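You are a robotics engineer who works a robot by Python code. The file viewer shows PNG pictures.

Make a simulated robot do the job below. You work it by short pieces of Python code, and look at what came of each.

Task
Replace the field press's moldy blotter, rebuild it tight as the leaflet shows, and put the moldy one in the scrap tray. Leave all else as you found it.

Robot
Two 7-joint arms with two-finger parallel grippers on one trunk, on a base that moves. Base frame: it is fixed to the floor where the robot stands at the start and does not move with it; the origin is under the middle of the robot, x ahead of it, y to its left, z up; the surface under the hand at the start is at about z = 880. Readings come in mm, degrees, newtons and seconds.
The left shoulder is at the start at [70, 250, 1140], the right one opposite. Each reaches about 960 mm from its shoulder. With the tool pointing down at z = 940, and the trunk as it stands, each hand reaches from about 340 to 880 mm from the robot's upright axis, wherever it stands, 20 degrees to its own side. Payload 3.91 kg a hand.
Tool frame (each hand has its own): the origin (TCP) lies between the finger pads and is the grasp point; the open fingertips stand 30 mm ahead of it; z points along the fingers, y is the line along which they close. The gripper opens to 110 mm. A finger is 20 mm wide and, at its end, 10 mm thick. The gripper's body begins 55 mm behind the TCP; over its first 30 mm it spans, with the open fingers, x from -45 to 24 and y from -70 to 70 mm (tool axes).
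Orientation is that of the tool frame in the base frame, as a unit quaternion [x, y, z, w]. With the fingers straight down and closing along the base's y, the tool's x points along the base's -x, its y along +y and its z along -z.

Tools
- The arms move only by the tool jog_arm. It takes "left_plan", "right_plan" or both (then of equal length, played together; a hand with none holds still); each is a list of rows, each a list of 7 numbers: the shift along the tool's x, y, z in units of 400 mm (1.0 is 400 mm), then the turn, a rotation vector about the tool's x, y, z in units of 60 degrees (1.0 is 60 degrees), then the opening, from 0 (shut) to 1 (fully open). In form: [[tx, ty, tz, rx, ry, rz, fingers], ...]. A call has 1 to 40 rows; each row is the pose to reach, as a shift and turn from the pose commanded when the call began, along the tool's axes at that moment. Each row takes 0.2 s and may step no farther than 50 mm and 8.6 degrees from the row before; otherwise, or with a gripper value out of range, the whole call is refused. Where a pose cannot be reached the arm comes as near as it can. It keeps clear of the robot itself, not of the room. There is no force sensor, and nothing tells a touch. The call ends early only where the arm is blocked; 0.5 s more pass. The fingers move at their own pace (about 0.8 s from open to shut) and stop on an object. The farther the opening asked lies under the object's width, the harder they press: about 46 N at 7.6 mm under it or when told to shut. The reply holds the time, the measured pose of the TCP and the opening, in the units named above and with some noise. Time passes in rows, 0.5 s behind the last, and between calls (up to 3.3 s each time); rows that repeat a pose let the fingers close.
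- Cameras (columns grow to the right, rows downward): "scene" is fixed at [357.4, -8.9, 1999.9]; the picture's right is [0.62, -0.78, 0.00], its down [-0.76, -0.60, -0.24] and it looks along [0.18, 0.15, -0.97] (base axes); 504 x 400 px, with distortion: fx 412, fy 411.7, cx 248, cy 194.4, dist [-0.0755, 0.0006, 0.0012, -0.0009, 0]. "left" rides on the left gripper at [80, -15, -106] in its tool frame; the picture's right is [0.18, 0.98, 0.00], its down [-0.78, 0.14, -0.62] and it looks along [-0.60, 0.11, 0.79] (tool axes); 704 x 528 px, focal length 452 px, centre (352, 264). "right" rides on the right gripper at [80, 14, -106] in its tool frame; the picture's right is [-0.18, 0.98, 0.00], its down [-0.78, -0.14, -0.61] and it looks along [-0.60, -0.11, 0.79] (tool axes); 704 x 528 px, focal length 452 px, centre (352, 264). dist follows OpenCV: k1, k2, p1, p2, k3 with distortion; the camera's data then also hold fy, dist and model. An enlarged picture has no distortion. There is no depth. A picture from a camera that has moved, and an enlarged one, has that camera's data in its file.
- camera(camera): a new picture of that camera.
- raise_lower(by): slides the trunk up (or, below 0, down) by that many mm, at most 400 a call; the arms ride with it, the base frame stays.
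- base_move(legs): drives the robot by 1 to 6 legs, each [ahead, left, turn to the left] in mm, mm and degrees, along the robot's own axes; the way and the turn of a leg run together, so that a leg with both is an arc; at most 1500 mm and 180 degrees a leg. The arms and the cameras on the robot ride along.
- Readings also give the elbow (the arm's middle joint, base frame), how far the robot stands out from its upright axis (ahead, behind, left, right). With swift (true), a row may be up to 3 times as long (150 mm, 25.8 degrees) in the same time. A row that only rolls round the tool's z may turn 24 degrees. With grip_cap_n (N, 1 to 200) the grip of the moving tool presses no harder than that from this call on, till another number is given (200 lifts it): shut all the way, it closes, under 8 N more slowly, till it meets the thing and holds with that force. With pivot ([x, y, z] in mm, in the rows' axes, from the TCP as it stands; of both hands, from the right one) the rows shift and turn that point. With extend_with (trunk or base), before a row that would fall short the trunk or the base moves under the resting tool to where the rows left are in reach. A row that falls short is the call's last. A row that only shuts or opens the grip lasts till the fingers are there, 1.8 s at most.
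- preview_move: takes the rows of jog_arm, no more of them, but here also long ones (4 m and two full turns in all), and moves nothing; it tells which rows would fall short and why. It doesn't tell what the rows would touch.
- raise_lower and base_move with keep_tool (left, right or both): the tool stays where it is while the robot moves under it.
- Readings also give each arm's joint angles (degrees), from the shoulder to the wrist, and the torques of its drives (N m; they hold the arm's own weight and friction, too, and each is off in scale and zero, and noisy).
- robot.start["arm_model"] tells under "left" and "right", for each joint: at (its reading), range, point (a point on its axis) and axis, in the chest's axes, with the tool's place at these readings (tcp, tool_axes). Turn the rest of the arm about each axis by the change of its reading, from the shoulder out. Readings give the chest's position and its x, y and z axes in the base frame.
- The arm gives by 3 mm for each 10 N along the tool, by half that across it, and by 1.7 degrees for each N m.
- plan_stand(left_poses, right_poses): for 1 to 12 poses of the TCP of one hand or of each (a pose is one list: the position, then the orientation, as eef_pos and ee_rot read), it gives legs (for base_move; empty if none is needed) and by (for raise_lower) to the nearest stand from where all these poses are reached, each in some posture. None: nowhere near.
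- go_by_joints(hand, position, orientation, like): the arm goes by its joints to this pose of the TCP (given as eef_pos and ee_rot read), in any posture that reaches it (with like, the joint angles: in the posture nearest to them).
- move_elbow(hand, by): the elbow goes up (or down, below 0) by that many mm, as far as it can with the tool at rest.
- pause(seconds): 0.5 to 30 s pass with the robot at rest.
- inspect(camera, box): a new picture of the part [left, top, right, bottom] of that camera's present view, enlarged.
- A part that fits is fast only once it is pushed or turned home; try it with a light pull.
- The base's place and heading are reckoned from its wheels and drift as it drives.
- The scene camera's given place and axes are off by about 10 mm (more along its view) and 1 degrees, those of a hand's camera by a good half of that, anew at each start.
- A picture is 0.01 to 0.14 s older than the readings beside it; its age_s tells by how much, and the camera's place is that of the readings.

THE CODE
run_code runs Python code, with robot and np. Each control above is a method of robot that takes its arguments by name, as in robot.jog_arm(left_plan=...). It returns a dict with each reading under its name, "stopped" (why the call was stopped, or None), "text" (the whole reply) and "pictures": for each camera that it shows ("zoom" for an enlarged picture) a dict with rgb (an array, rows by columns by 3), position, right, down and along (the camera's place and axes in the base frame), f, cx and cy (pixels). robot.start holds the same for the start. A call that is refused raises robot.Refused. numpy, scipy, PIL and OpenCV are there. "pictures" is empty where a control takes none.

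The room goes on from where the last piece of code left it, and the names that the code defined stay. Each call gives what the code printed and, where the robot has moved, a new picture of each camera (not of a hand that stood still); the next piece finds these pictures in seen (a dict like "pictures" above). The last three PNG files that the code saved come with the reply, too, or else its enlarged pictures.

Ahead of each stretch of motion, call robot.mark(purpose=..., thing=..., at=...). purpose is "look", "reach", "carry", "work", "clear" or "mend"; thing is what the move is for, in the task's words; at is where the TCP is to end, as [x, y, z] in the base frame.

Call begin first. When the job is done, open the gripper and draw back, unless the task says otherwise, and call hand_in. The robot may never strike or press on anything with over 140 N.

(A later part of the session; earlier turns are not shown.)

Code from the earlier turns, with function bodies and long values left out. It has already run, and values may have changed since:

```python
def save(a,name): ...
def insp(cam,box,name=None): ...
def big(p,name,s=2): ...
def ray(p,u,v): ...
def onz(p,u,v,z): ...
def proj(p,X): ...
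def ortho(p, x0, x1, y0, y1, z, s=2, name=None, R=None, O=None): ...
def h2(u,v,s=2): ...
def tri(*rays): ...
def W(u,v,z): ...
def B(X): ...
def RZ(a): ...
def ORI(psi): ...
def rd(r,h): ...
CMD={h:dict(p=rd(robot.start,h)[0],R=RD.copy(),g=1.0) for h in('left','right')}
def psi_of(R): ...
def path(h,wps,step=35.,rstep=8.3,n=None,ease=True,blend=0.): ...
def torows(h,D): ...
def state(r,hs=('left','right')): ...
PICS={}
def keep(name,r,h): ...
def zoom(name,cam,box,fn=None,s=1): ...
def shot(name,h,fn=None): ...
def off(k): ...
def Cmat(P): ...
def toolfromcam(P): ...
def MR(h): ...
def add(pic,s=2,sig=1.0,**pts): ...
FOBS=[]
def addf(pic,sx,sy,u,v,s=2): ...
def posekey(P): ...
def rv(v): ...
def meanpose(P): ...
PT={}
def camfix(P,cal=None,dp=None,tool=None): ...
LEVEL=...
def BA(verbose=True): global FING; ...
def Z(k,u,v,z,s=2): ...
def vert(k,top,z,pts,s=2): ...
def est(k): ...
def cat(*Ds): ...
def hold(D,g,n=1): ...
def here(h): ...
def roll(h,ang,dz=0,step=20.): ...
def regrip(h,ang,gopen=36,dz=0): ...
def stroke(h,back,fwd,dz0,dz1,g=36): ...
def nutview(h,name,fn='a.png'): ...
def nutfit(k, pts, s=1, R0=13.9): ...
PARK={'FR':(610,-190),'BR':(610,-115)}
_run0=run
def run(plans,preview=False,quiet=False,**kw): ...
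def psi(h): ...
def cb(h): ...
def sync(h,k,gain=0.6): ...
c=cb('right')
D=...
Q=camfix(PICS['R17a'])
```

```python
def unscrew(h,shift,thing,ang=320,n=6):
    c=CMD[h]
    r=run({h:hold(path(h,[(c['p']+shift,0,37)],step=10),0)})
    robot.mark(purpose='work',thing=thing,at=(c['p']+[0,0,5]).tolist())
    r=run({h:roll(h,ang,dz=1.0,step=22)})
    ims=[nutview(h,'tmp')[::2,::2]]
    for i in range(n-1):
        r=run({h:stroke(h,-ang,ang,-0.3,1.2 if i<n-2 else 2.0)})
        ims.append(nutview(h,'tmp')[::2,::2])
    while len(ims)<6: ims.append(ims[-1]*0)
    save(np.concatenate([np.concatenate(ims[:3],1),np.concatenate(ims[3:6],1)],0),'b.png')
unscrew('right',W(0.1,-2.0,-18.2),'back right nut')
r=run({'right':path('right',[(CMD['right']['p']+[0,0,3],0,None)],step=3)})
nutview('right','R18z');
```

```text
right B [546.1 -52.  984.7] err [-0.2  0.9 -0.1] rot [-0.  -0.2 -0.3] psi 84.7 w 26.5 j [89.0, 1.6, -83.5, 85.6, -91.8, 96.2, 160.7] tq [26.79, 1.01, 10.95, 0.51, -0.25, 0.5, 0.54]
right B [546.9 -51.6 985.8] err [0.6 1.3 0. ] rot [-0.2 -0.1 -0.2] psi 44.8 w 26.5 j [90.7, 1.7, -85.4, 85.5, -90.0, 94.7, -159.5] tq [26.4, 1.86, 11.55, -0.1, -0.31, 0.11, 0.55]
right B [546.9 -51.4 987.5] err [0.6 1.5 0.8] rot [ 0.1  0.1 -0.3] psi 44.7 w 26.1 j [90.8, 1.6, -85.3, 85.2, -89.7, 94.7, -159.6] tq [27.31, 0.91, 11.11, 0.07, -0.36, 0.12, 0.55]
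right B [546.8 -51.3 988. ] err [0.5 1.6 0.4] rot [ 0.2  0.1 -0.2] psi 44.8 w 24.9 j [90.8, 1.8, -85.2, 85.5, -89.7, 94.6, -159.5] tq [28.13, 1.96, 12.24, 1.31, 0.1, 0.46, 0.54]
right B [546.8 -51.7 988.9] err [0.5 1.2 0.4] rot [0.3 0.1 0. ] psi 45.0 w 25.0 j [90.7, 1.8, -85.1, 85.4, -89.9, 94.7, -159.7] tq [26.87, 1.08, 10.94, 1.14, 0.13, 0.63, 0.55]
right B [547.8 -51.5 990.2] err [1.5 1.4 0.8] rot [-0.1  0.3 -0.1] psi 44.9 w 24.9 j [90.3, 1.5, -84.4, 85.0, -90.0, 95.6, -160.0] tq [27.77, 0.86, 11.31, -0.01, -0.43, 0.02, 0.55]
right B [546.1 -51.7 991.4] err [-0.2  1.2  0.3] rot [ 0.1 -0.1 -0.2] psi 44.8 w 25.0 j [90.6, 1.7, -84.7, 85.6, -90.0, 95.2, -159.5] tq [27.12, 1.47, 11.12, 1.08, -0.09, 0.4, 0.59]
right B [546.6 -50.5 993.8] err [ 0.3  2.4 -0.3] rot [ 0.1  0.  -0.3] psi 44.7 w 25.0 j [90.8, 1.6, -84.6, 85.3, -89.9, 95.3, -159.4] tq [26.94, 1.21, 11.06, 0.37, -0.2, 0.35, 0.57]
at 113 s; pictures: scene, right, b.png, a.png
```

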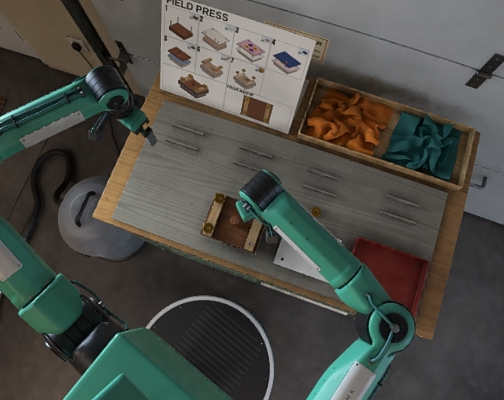

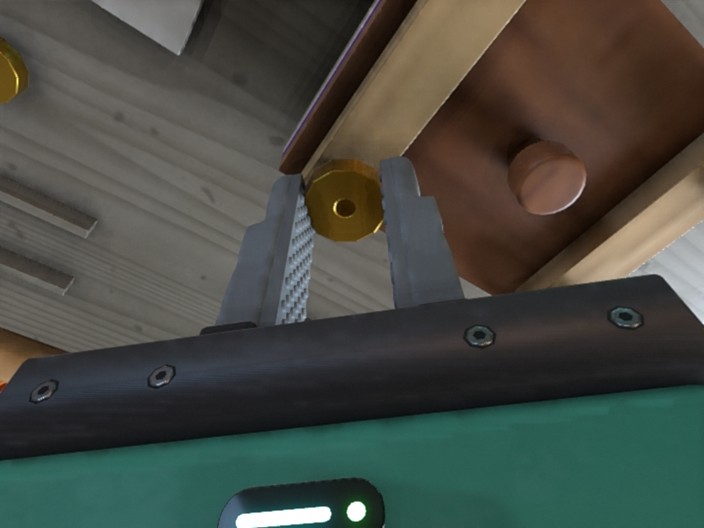

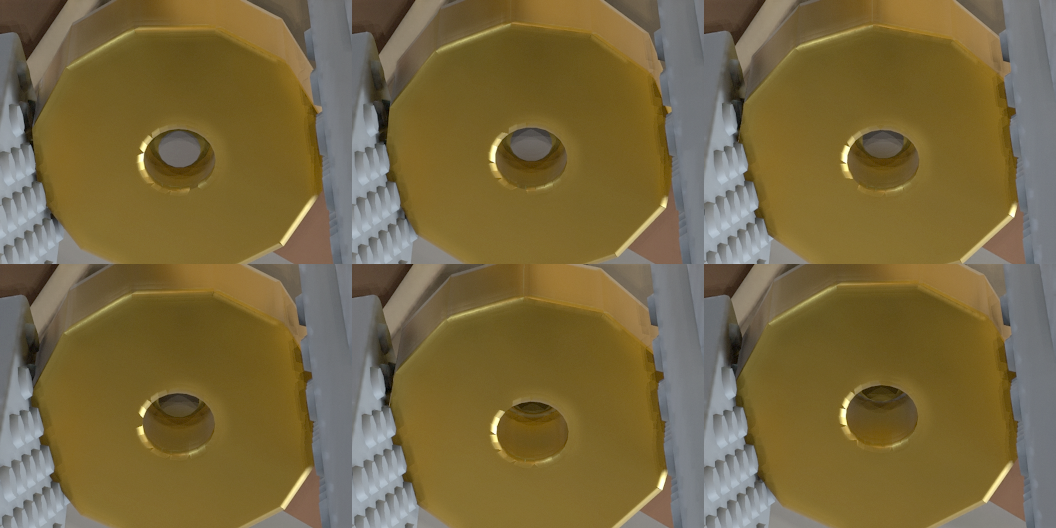

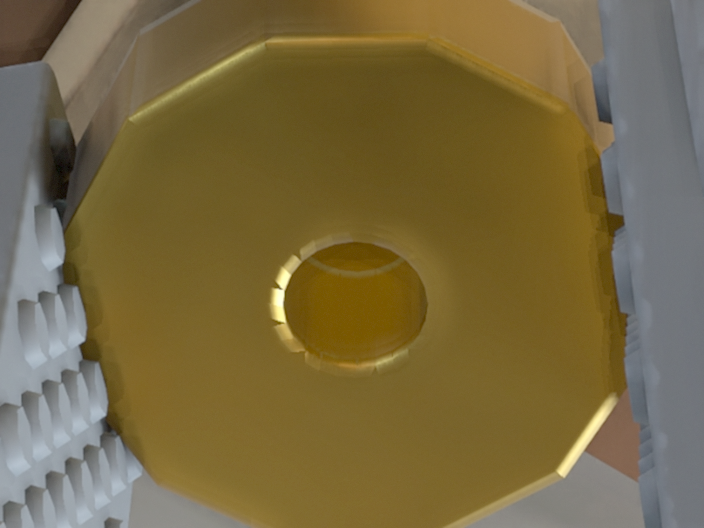

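```python
print('rails',[Z('R3',*p,902.5,1) for p in [(84,208),(14,221),(154,319),(94,327)]],[Z('R1',*p,902.5,1) for p in [(576,139),(652,127)]],[Z('R0',*q,902.5,1) for q in [(386,229),(497,180),(408,267),(514,225),(644,108),(652,166)]])
CMD['right']['p']+=W(0.4,1.4,0.3)
robot.mark(purpose='carry',thing='back right nut',at=W(*PARK['BR'],922).tolist())
c=cb('right'); dps=-psi('right')
D=path('right',[(W(c[0],c[1],1016),0,None),(W(606,-111,1000),dps*.85,None),(W(*PARK['BR'],965),dps*.15,None),(W(*PARK['BR'],927),0,None)],step=26,blend=0.5)
D=cat(D,[np.r_[W(*PARK['BR'],924),dps,0]],[np.r_[W(*PARK['BR'],922),dps,0]])
r=run({'right':hold(D,40)}); shot('R19','right'); print(est('R19'))
zoom('R19a','right',[230,100,470,280],'a.png',1);
```

```text
rails [array([673.7, -22.6, 902.5]), array([723. , -22.1, 902.5]), array([673.4,  76.7, 902.5]), array([722.7,  76.1, 902.5])] [array([ 674.5, -233.1,  902.5]), array([ 724.9, -233.3,  902.5])] [array([ 677.6, -232.5,  902.5]), array([ 678.4, -134.2,  902.5]), array([ 724.9, -233.1,  902.5]), array([ 727. , -134.5,  902.5]), array([673.8, -23.2, 902.5]), array([725.4, -23.7, 902.5])]
right B [ 609.3 -114.4  922.5] err [-0.7  0.6  0.5] rot [ 0.1  0.3 -0.3] psi -0.3 w 39.9 j [85.9, 4.3, -88.5, 74.9, -94.1, 90.1, -127.6] tq [28.2, 0.67, 10.19, 1.17, -0.26, 0.32, 0.57]
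(array([ 609.2, -114.9,  922.1]), np.float64(-0.2654392275068602), array([-0.3,  0.1]))
at 116 s; pictures: scene, right, a.png
```

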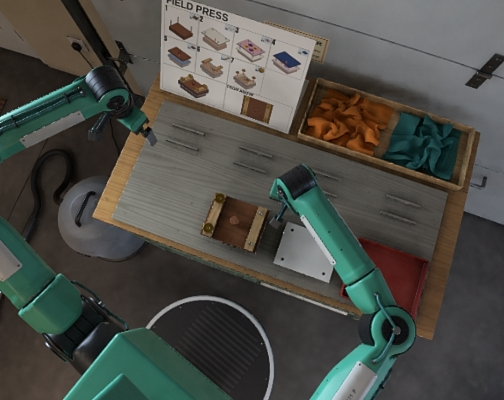

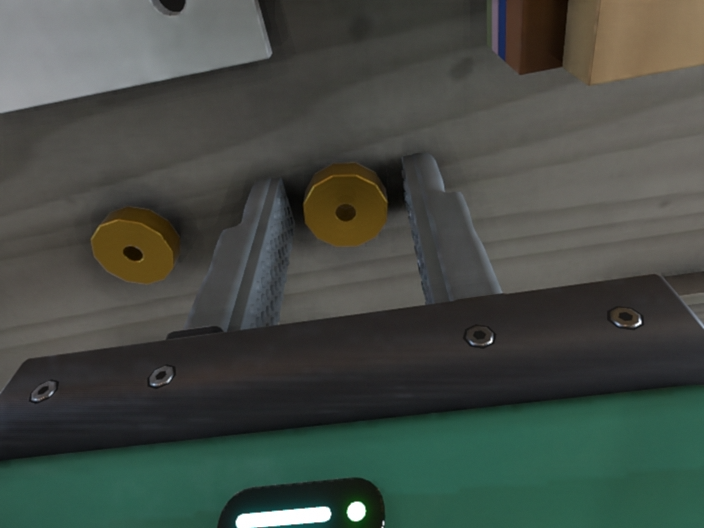

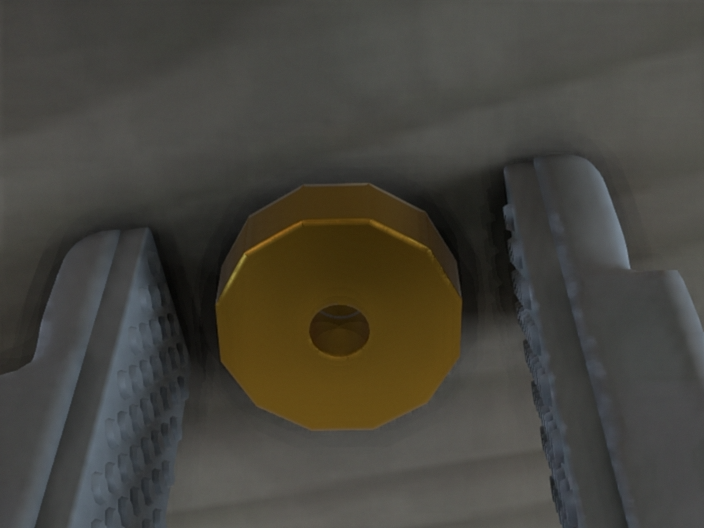

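```python
print(Z('R19',345.5,212.5,905,1),Z('R19',132.5,253,905,1))
PARK['BR']=tuple(Z('R19',345.5,212.5,905,1)[:2])
robot.mark(purpose='reach',thing='right bar',at=W(504,-51,972.5).tolist())
c=cb('right')
D=path('right',[(W(c[0],c[1],975),0,None),(W(590,-103,1012),0,None),(W(512,-55,1012),0.25,None),(W(504,-51,992),0,None)],step=32,blend=0.4)
r=run({'right':D}); shot('R20','right'); print(est('R20'))
zoom('R20a','right',[200,20,500,245],'a.png',2);
```

```text
[ 609.6 -114.9  905. ] [ 611.8 -191.   905. ]
right B [501.9 -52.5 992.3] err [-2.1 -1.5  0.3] rot [-0.1  0.1 -0.2] psi 0.0 w 39.9 j [90.1, 4.4, -84.1, 94.5, -89.6, 95.8, -108.5] tq [25.65, 1.73, 11.07, 0.76, -0.23, 0.21, 0.51]
(array([501.9, -52.5, 991. ]), np.float64(0.14116188039223587), array([-0.2, -0. ]))
at 118 s; pictures: scene, right, a.png
```

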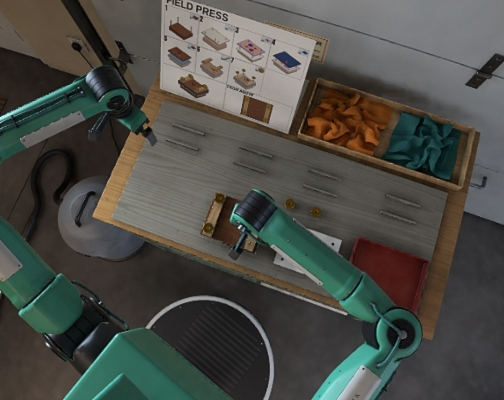

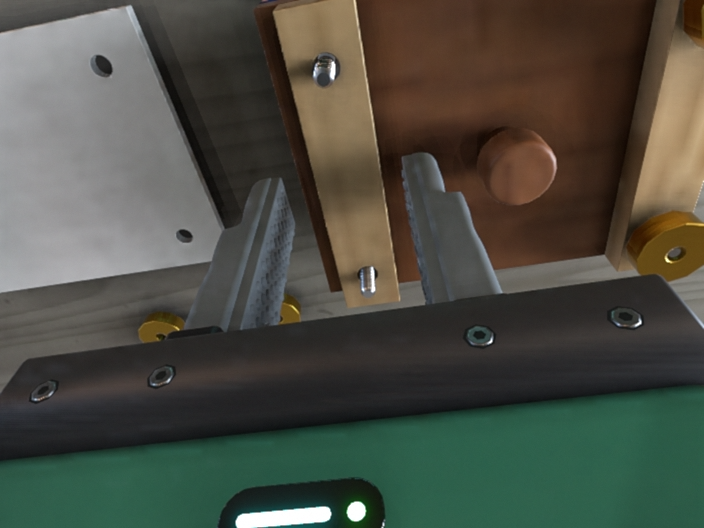

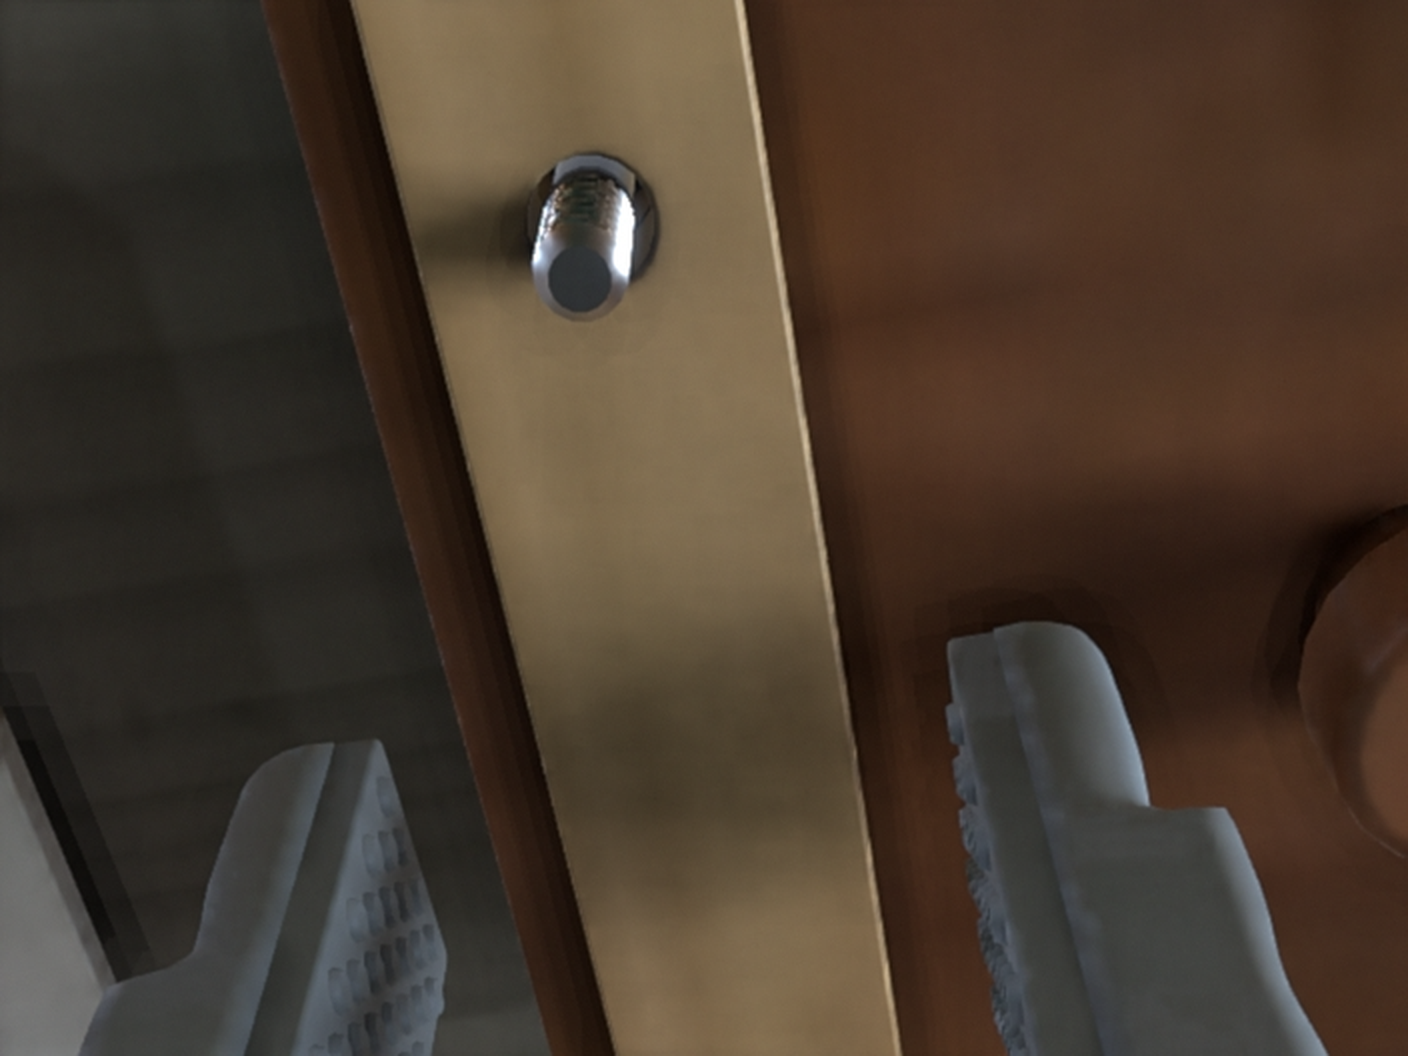

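```python
print('studs',Z('R20a',579,279,965),Z('R20',368.5,293,965,1),'holes',Z('R20a',592,222,951.5),Z('R20',367.5,275,951.5,1))
r=run({'right':hold(path('right',[(CMD['right']['p']+W(2,1.3,-19.3),0,36)],step=10),0)}); shot('R21','right','a.png'); print(est('R21'))
robot.mark(purpose='carry',thing='right bar',at=W(699.5,-183.5,935.5).tolist())
r=run({'right':path('right',[(CMD['right']['p']+[0,0,36],0,None)],step=12)}); shot('R22','right'); print(est('R22'))
```

```text
studs [462.2 -51.7 965. ] [546.1 -51.4 965. ] holes [462.3 -51.4 951.5] [547.7 -51.6 951.5]
right B [505.5 -50.1 972.1] err [-0.5 -0.4 -0.6] rot [ 0.1 -0.1 -0.1] psi 0.1 w 22.8 j [88.7, 4.1, -85.4, 94.1, -91.3, 94.4, -108.7] tq [25.95, 1.17, 11.24, 0.95, -0.18, 0.31, 0.6]
(array([505.3, -50.2, 972.2]), np.float64(0.2346884299529215), array([0.1, 0.1]))
right B [ 503.9  -49.2 1009.2] err [-2.1  0.5  0.5] rot [ 0.1 -0.2  0. ] psi 0.3 w 22.8 j [91.4, 3.8, -83.0, 93.7, -88.4, 96.8, -108.6] tq [25.66, 2.31, 11.18, 0.63, -0.16, 0.39, 0.56]
(array([ 504. ,  -49.7, 1008.8]), np.float64(0.29043285009635156), array([0.2, 0.1]))
at 121 s; pictures: scene, right, a.png
```

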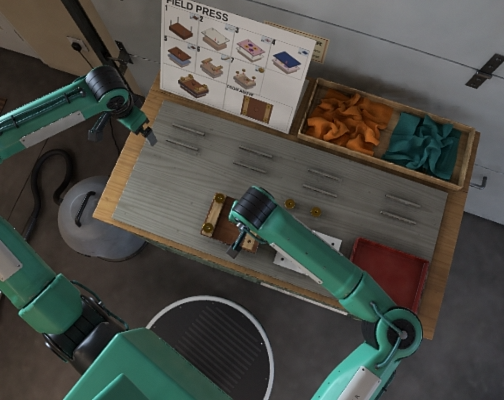

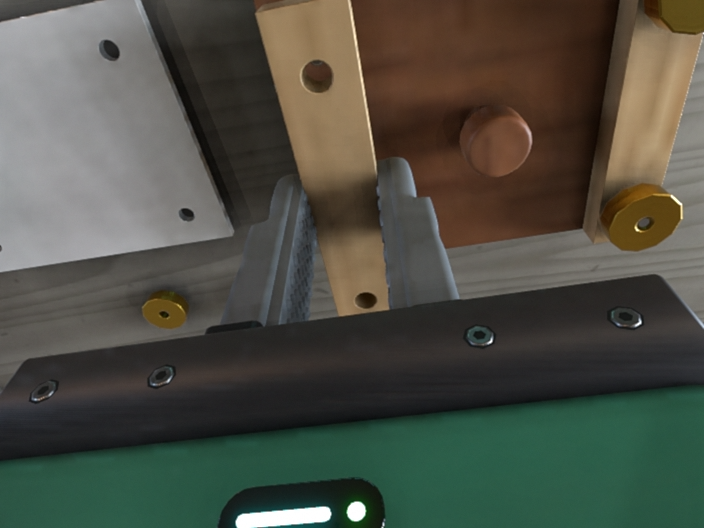

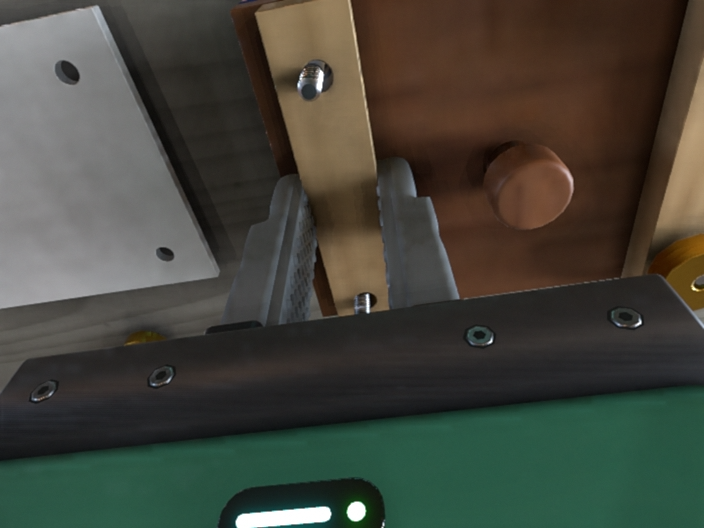

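```python
def both(fl,fr):
    nl,nr=len(fl(None)),len(fr(None)); n=max(nl,nr); return {'left':fl(n),'right':fr(n)}
def padto(D,n): return cat(D,np.tile(D[-1],(n-len(D),1))) if len(D)<n else D
def pair(Dl,Dr): n=max(len(Dl),len(Dr)); return {'left':padto(Dl,n),'right':padto(Dr,n)}
robot.mark(purpose='carry',thing='right bar',at=W(699.5,-183.5,935.5).tolist())
Dr=path('right',[(W(690,-178,1000),0,None),(W(700,-183.5,970),0,None),(W(700,-183.5,941),0,None)],step=30,blend=0.5)
Dr=cat(Dr,[np.r_[W(700,-183.5,937.5),0,0]],[np.r_[W(700,-183.5,935.3),0,0]])
Dl=path('left',[(W(540,175,1065),-81.5,80)],n=len(Dr))
r=run(pair(Dl,Dr)); shot('R23','right'); print(est('R23')); shot('L1','left'); print(est('L1'))
```

```text
left B [ 540.2  172.9 1067.6] err [ 0.2 -2.1  2.6] rot [-0.3 -0.2  0.3] psi -99.7 w 80.6 j [-27.0, 122.1, 33.9, 122.3, 115.4, -77.2, -35.2] tq [12.71, 11.32, 8.15, -2.83, 0.1, 0.03, 0.0]
right B [ 697.6 -184.3  935.6] err [-2.4 -0.8  0.3] rot [ 0.1 -0.1 -0.1] psi 0.1 w 22.8 j [87.7, 0.2, -87.1, 51.6, -93.8, 90.5, -147.3] tq [31.08, 1.12, 9.05, 1.39, -0.22, 0.34, 0.61]
(array([ 698.3, -185.4,  935.5]), np.float64(0.2610571403945592), array([0.1, 0.1]))
(array([ 539.2,  173.6, 1066.8]), np.float64(-99.87093599925674), array([ 0.2, -0.2]))
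at 124 s; pictures: scene, right, left
```

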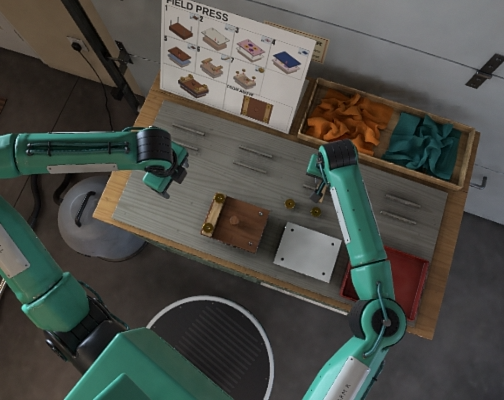

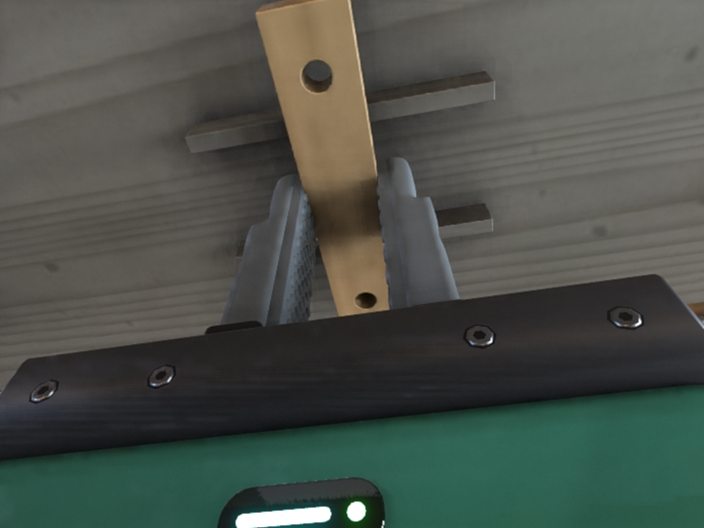

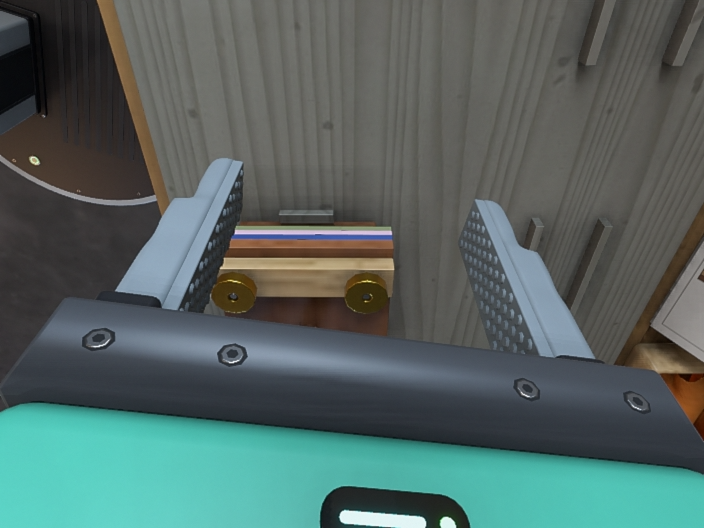

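```python
for z in (899,902.5,906): print(z,Z('R23',188,152.5,z,1),Z('R23',495,98,z,1),Z('R23',493,231,z,1))
zoom('L1a','left',[195,150,435,330],'a.png',2)
zoom('L1b','left',[450,0,704,260],'b.png',2)
zoom('R23a','right',[160,40,520,250],'c.png',2)
```

```text
899 [ 677.2 -236.6  899. ] [ 677.  -132.6  899. ] [ 729.  -132.5  899. ]
902.5 [ 675.9 -235.   902.5] [ 675.7 -133.5  902.5] [ 726.5 -133.4  902.5]
906 [ 674.5 -233.4  906. ] [ 674.4 -134.5  906. ] [ 723.9 -134.3  906. ]
at 124 s; pictures: a.png, b.png, c.png
```

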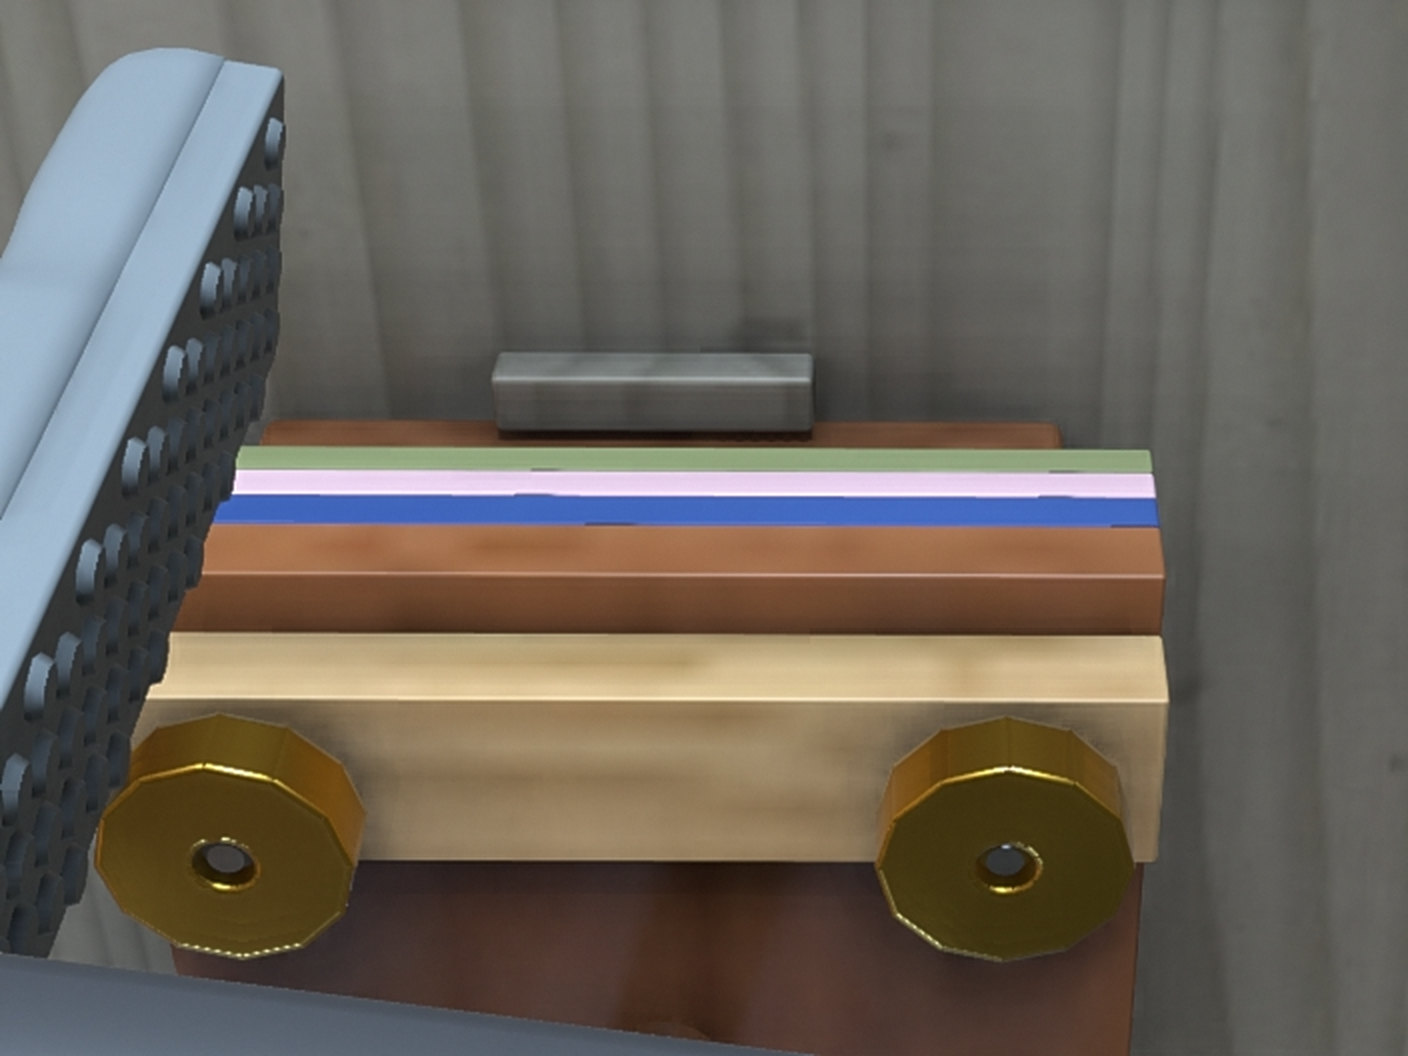

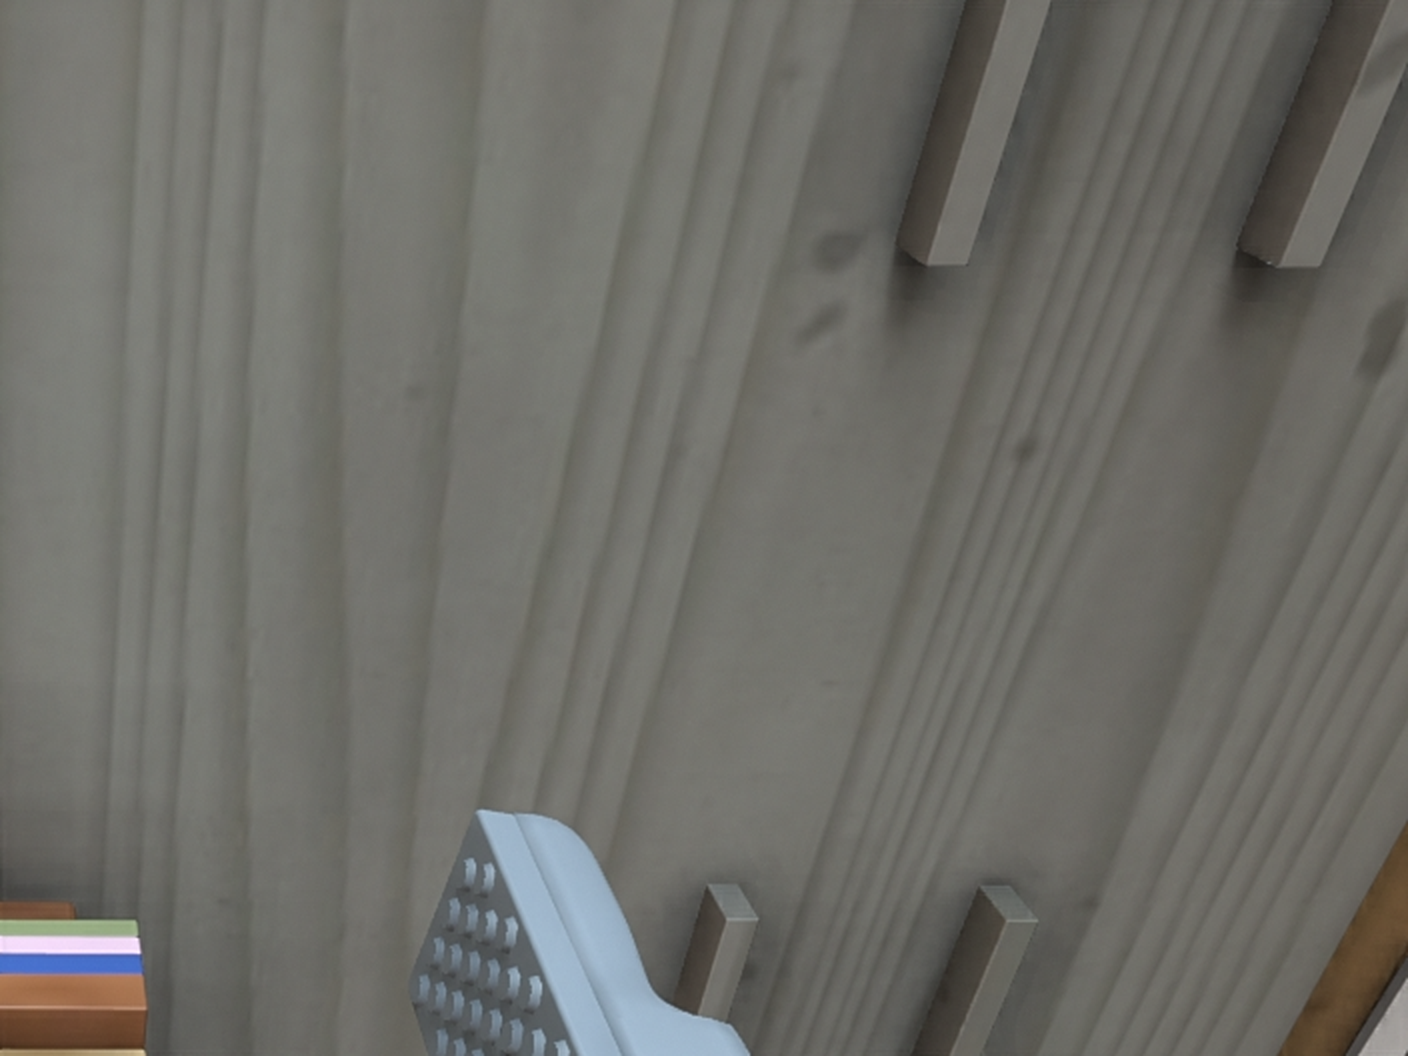

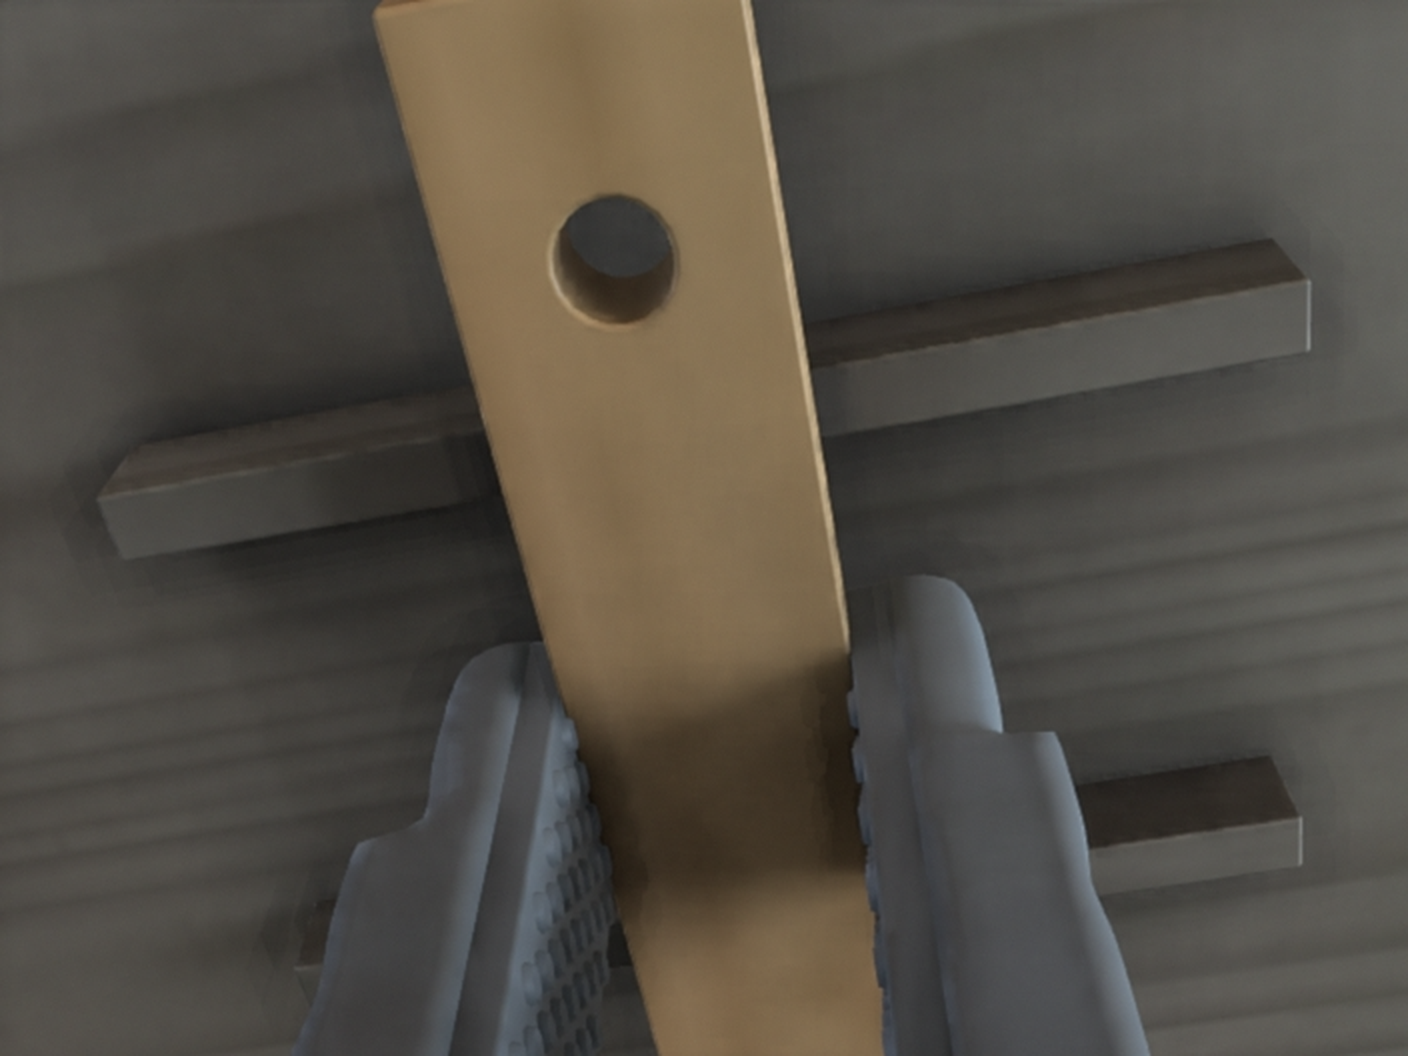

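```python
BARR=(698.0,-185.0)
add('L1a',nFL=(225,865),nBL=(1008,867),tBL=(1164,576),sig=1.5)
add('L1b',ra=(725,919),rb=(757,919),rc=(1005,921),rd_=(1037,921),re=(1279,267),rf=(1320,267))
add('R3c',ra=(1006,955),rb=(961,961),rc=(620,1011),rd_=(578,1017),sig=1.5)
add('L0',s=1,re=(198.2,236.5),rf=(200.3,242.7),rc=(61.4,253.8),rd_=(64.3,259.2),sig=.6)
LEVEL.append(['ra','rb','rc','rd_','re','rf'])
addf('L1a',1,-1,284,70);addf('L1b',1,1,480,810);addf('L1b',-1,1,410,997)
addf('L0',1,-1,199.4,154.1,1);addf('L0',-1,-1,201.2,203.4,1);addf('L0',1,1,514,205.4,1);addf('L0',-1,1,494,247.9,1)
robot.mark(purpose='reach',thing='front left nut',at=W(461.7,65.7,985).tolist())
Dl=path('left',[(W(495,110,1045),-80,56)],n=11)
Dr=hold(here('right'),40,3)[1:]
Dr=cat(Dr,path('right',[(CMD['right']['p']+W(-15,-15,95),0,None)],n=8)); Dr[:,4]=40/110
r=run(pair(Dl,Dr)); shot('L2','left'); print(est('L2'))
zoom('L2a','left',[100,0,440,255],'a.png',2)
zoom('L2b','left',[364,50,704,305],'b.png',2)
```

```text
left B [ 494.3  109.3 1045. ] err [-0.7 -0.7  0. ] rot [ 0.1 -0.1 -0.1] psi -180.1 w 56.7 j [-39.0, 126.6, 47.3, 128.3, 113.1, -74.8, -100.8] tq [13.09, 7.58, 7.83, -2.74, -0.06, 0.16, -0.02]
right B [ 684.4 -199.4 1030.3] err [-0.6 -0.9  0. ] rot [ 0.   0.  -0.1] psi 0.1 w 39.2 j [94.5, 3.2, -84.0, 55.5, -90.0, 97.4, -146.1] tq [31.05, 1.42, 9.27, 0.46, -0.23, 0.36, 0.58]
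(array([ 494.8,  109.7, 1044.7]), np.float64(-180.14227708158685), array([0.1, 0.1]))
at 127 s; pictures: scene, right, left, a.png, b.png
```

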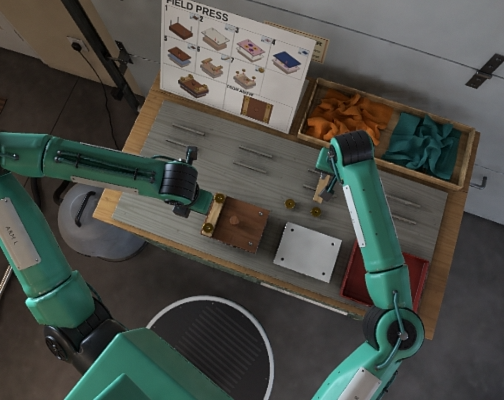

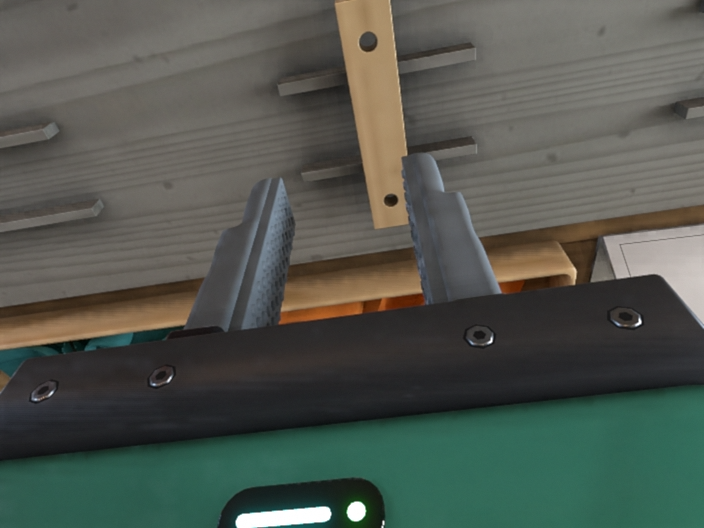

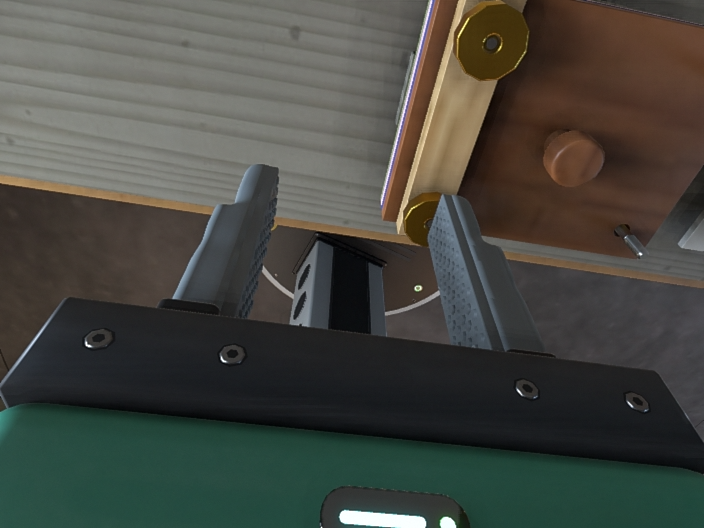

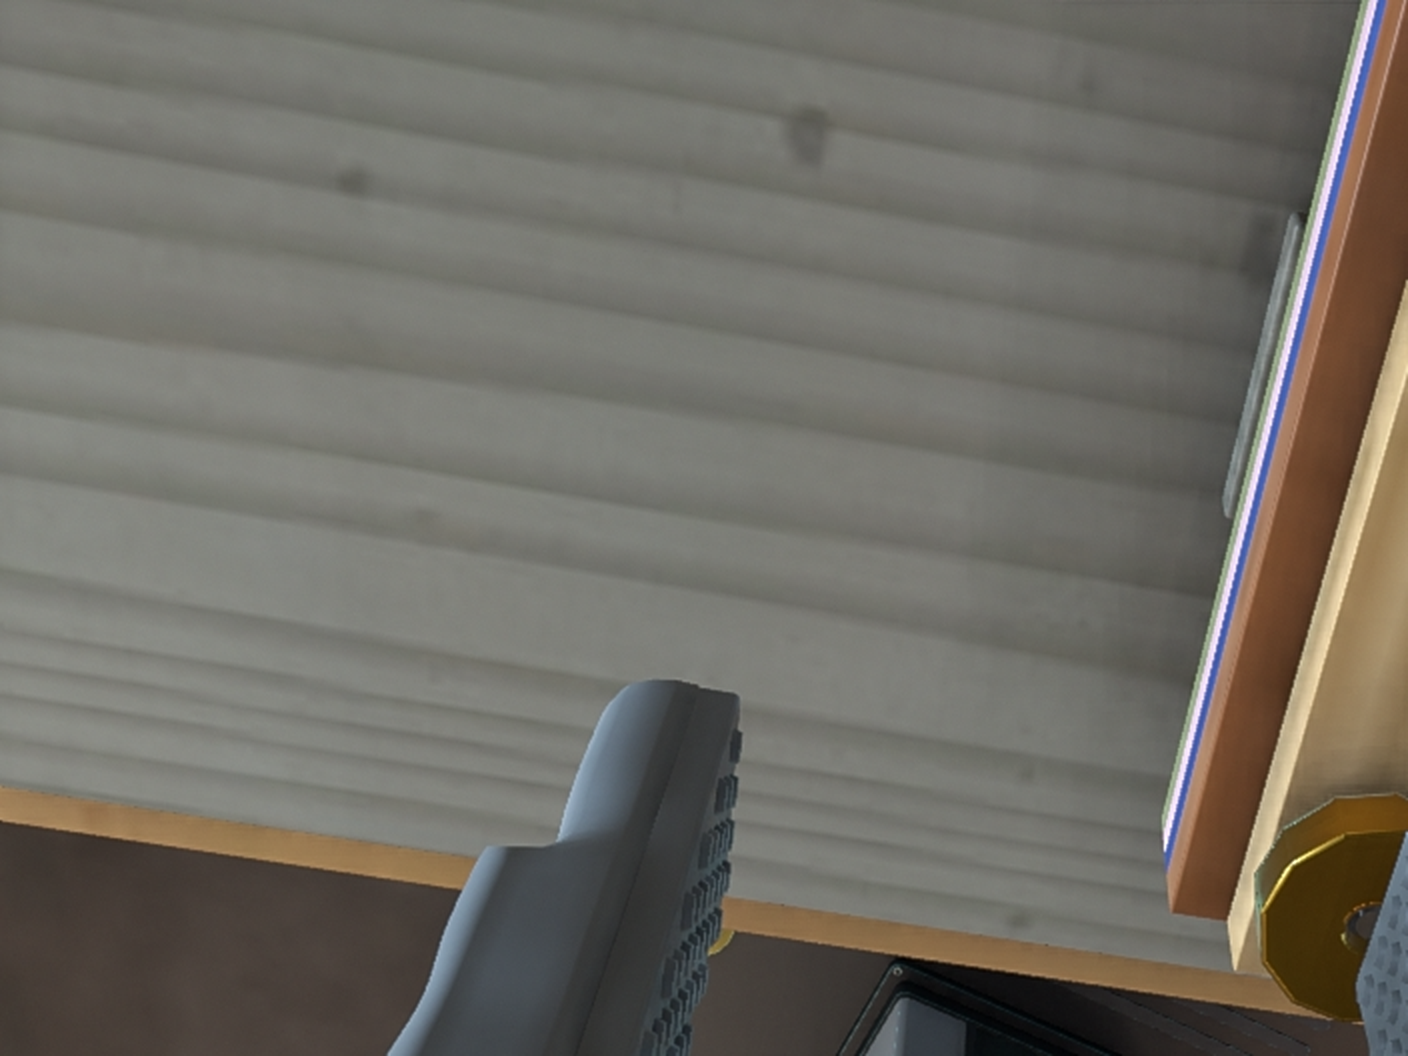

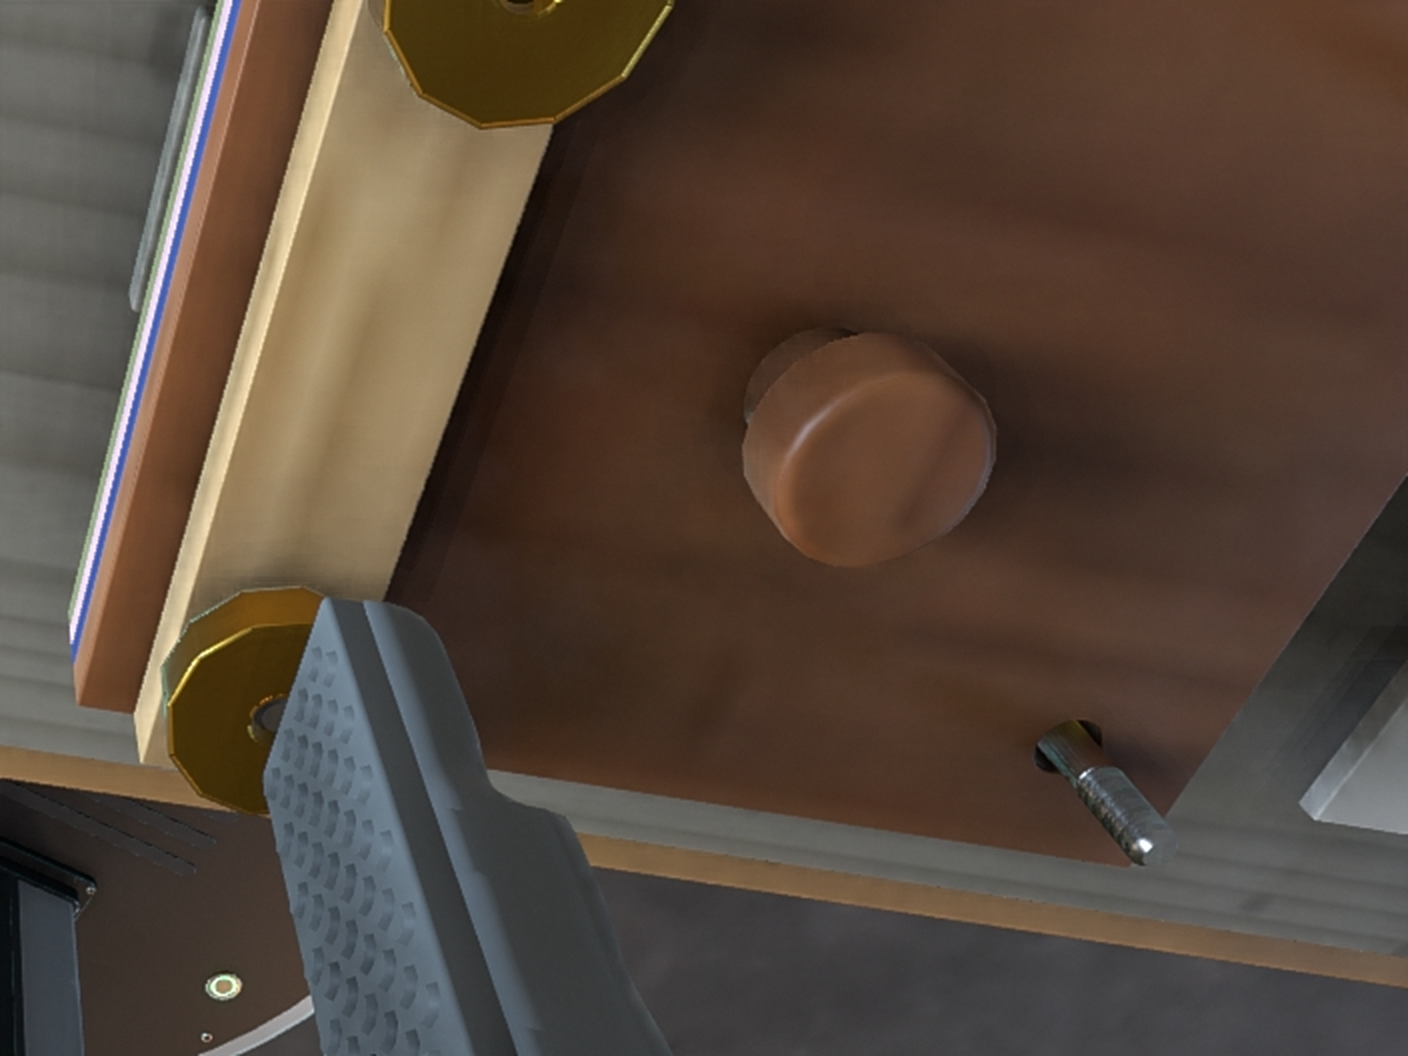

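```python
add('L2',s=1,nBL=(491.5,43),k5=(294.5,32.5),sig=.6); add('L1',s=1,k5=(327,125),sig=.7); LEVEL[4].append('k5')
add('L2b',tFL=(78,704),cFL=(1318,820),sig=1.3)
addf('L2b',1,1,327,599);addf('L2b',-1,1,262,770);addf('L2a',1,-1,740,694)
BA()
```

```text
left [2.56, -1.62, -6.63, 0.1, -0.4, 0.13] +- [0.51, 0.41, 0.39, 0.17, 0.13, 0.07]
right [-4.27, 0.73, -4.72, 0.31, 0.28, 0.07] +- [0.44, 0.31, 0.36, 0.13, 0.11, 0.06]
scene [1.97, 7.65, 23.11, 0.45, -1.24, 0.42] +- [5.66, 5.6, 2.4, 0.29, 0.3, 0.1]
fing [-0.27, 0.82] cost 50.978343426771936 318
left [0.1, 0.24, -0.09, 0.08, 0.01, 0.01]
left [-0.43, 0.34, -0.49, 0.03, 0.02, -0.05]
left [0.1, -0.89, 0.29, -0.01, -0.0, 0.02]
right [0.25, -0.18, 0.11, -0.01, -0.0, 0.01]
right [0.0, -0.5, 0.33, -0.02, -0.01, 0.01]
right [-0.13, 0.27, -0.26, 0.07, 0.03, -0.04]
right [0.28, 0.6, -0.31, 0.02, -0.03, -0.02]
right [-0.26, 0.28, 0.16, 0.0, 0.01, -0.08]
right [0.07, -0.31, 0.22, -0.04, 0.0, 0.06]
bBL [ 541.  -144.9  908. ] [0.3 0.3 0.7]
bBR [ 540.8 -260.8  908. ] [0.5 0.5 0.7]
bFL [ 456.9 -144.9  908. ] [0.4 0.4 0.7]
bFR [ 456.9 -260.9  908. ] [0.4 0.6 0.7]
cBL [ 558.7 -125.   908. ] [0.4 0.4 0.7]
cBR [ 558.8 -280.5  908. ] [0.6 0.6 0.7]
cFL [ 439.1 -125.1  908. ] [0.4 0.4 0.7]
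cFR [ 439.1 -280.6  908. ] [0.5 0.6 0.7]
k1 [575.7 -73.5 890.8] [0.5 0.5 1. ]
k2 [ 607.3 -140.8  890.8] [0.7 0.5 1. ]
k3 [ 605.2 -124.5  890.9] [0.7 0.5 1. ]
k4 [ 577.4 -282.3  890.8] [0.7 0.7 1. ]
k5 [521.2 147.3 890.8] [0.5 0.5 1. ]
knob [504.2   7.4 963.6] [0.4 0.5 0.9]
nBL [546.6  65.1 966.6] [0.4 0.4 0.6]
nBR [546.2 -51.2 966.6] [0.3 0.4 0.6]
nFL [462.3  65.  966.6] [0.4 0.4 0.6]
nFR [462.  -51.1 966.6] [0.3 0.3 0.6]
rIB [563.5 -39.1 952.3] [0.4 0.5 0.8]
rOB [563.8 -62.6 952.3] [0.3 0.4 0.7]
rOF [444.2 -62.6 952.3] [0.4 0.4 0.7]
ra [671.3  76.9 902.5] [0.6 0.6 0.8]
rb [677.   76.9 902.5] [0.6 0.6 0.8]
rc [721.4  77.  902.5] [0.7 0.6 0.8]
rd_ [726.9  76.8 902.5] [0.7 0.6 0.8]
re [721.6 187.8 902.5] [0.7 0.6 0.8]
rf [727.4 187.7 902.5] [0.7 0.6 0.8]
tBL [564.3  84.6 940.3] [0.4 0.5 0.7]
tBR [563.9 -70.6 940.3] [0.3 0.4 0.7]
tFL [444.5  84.9 940.3] [0.5 0.5 0.7]
tFR [444.2 -70.6 940.3] [0.3 0.3 0.7]
res ('L1b', -1, 1) [-0.8 -6.2]
res ('L2b', -1, 1) [1.8 7. ]
at 127 s; pictures: none, as the robot has not moved
```

```python
FOBS[:]=[o for o in FOBS if not(o[0] in('L1b','L2b') and o[1]==-1)]
BA(False)
CMD['left']['p']+=W(-0.4,-0.6,0.3)
r=run({'left':path('left',[(W(464,68,1015),-56,42),(W(462.3,65,1003),-6,40)],blend=.4)}); shot('L3','left'); print(est('L3'))
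zoom('L3a','left',[240,60,480,240],'a.png',2)
Q=camfix(PICS['L3a']);print({k:proj(Q,PT[k])*2 for k in('nFL','tFL')}); print(r['text'])
```

```text
left B [ 463.6   63.7 1003.5] err [ 1.3 -1.3  0.5] rot [-0.1  0.2  0.2] psi 118.2 w 40.1 j [-49.4, 132.0, 53.9, 132.0, 107.5, -70.3, -150.8] tq [14.5, 5.76, 8.01, -2.1, 0.06, 0.22, 0.02]
(array([ 463.1,   64. , 1003.3]), np.float64(118.07871527297101), array([-0.2, -0.2]))
{'nFL': array([687.4, 816.4]), 'tFL': array([703.8, 946.5])}
time_s: 129.1
left_eef_pos: [419.4, 207.5, 1003.5]
left_ee_rot: [0.929, -0.369, -0.001, 0.002]
left_gripper_width: 40.1
left_joint angles: [-49.4, 132.0, 53.9, 132.0, 107.5, -70.3, -150.8]
left_joint torques: [14.5, 5.76, 8.01, -2.1, 0.06, 0.22, 0.02]
left_elbow: [289.3, 534.2, 1314.1]
right_eef_pos: [712.1, 28.4, 1030.4]
right_ee_rot: [-0.162, 0.987, 0.0, 0.001]
right_gripper_width: 39.2
right_joint angles: [94.5, 3.2, -84.0, 55.6, -90.0, 97.5, -146.0]
right_joint torques: [30.95, 2.51, 9.38, 0.98, -0.24, 0.33, 0.6]
right_elbow: [468.8, -252.3, 1171.4]
left joints allow a turn about the tool's z of: [20.0, -330.0]
trunk travel left (down, up): [-575.0, 365.0]
robot x, y, heading: [-3.7, 4.1, -0.1]
stands out: [767.0, 290.0, 620.0, 328.0]
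chest position: [4.2, 2.5, 1140.5]
chest axes: [[1.0, 0.0, -0.0041], [0.0, 1.0, -0.0013], [0.0041, 0.0013, 1.0]]
at 129 s; pictures: scene, left, a.png
```

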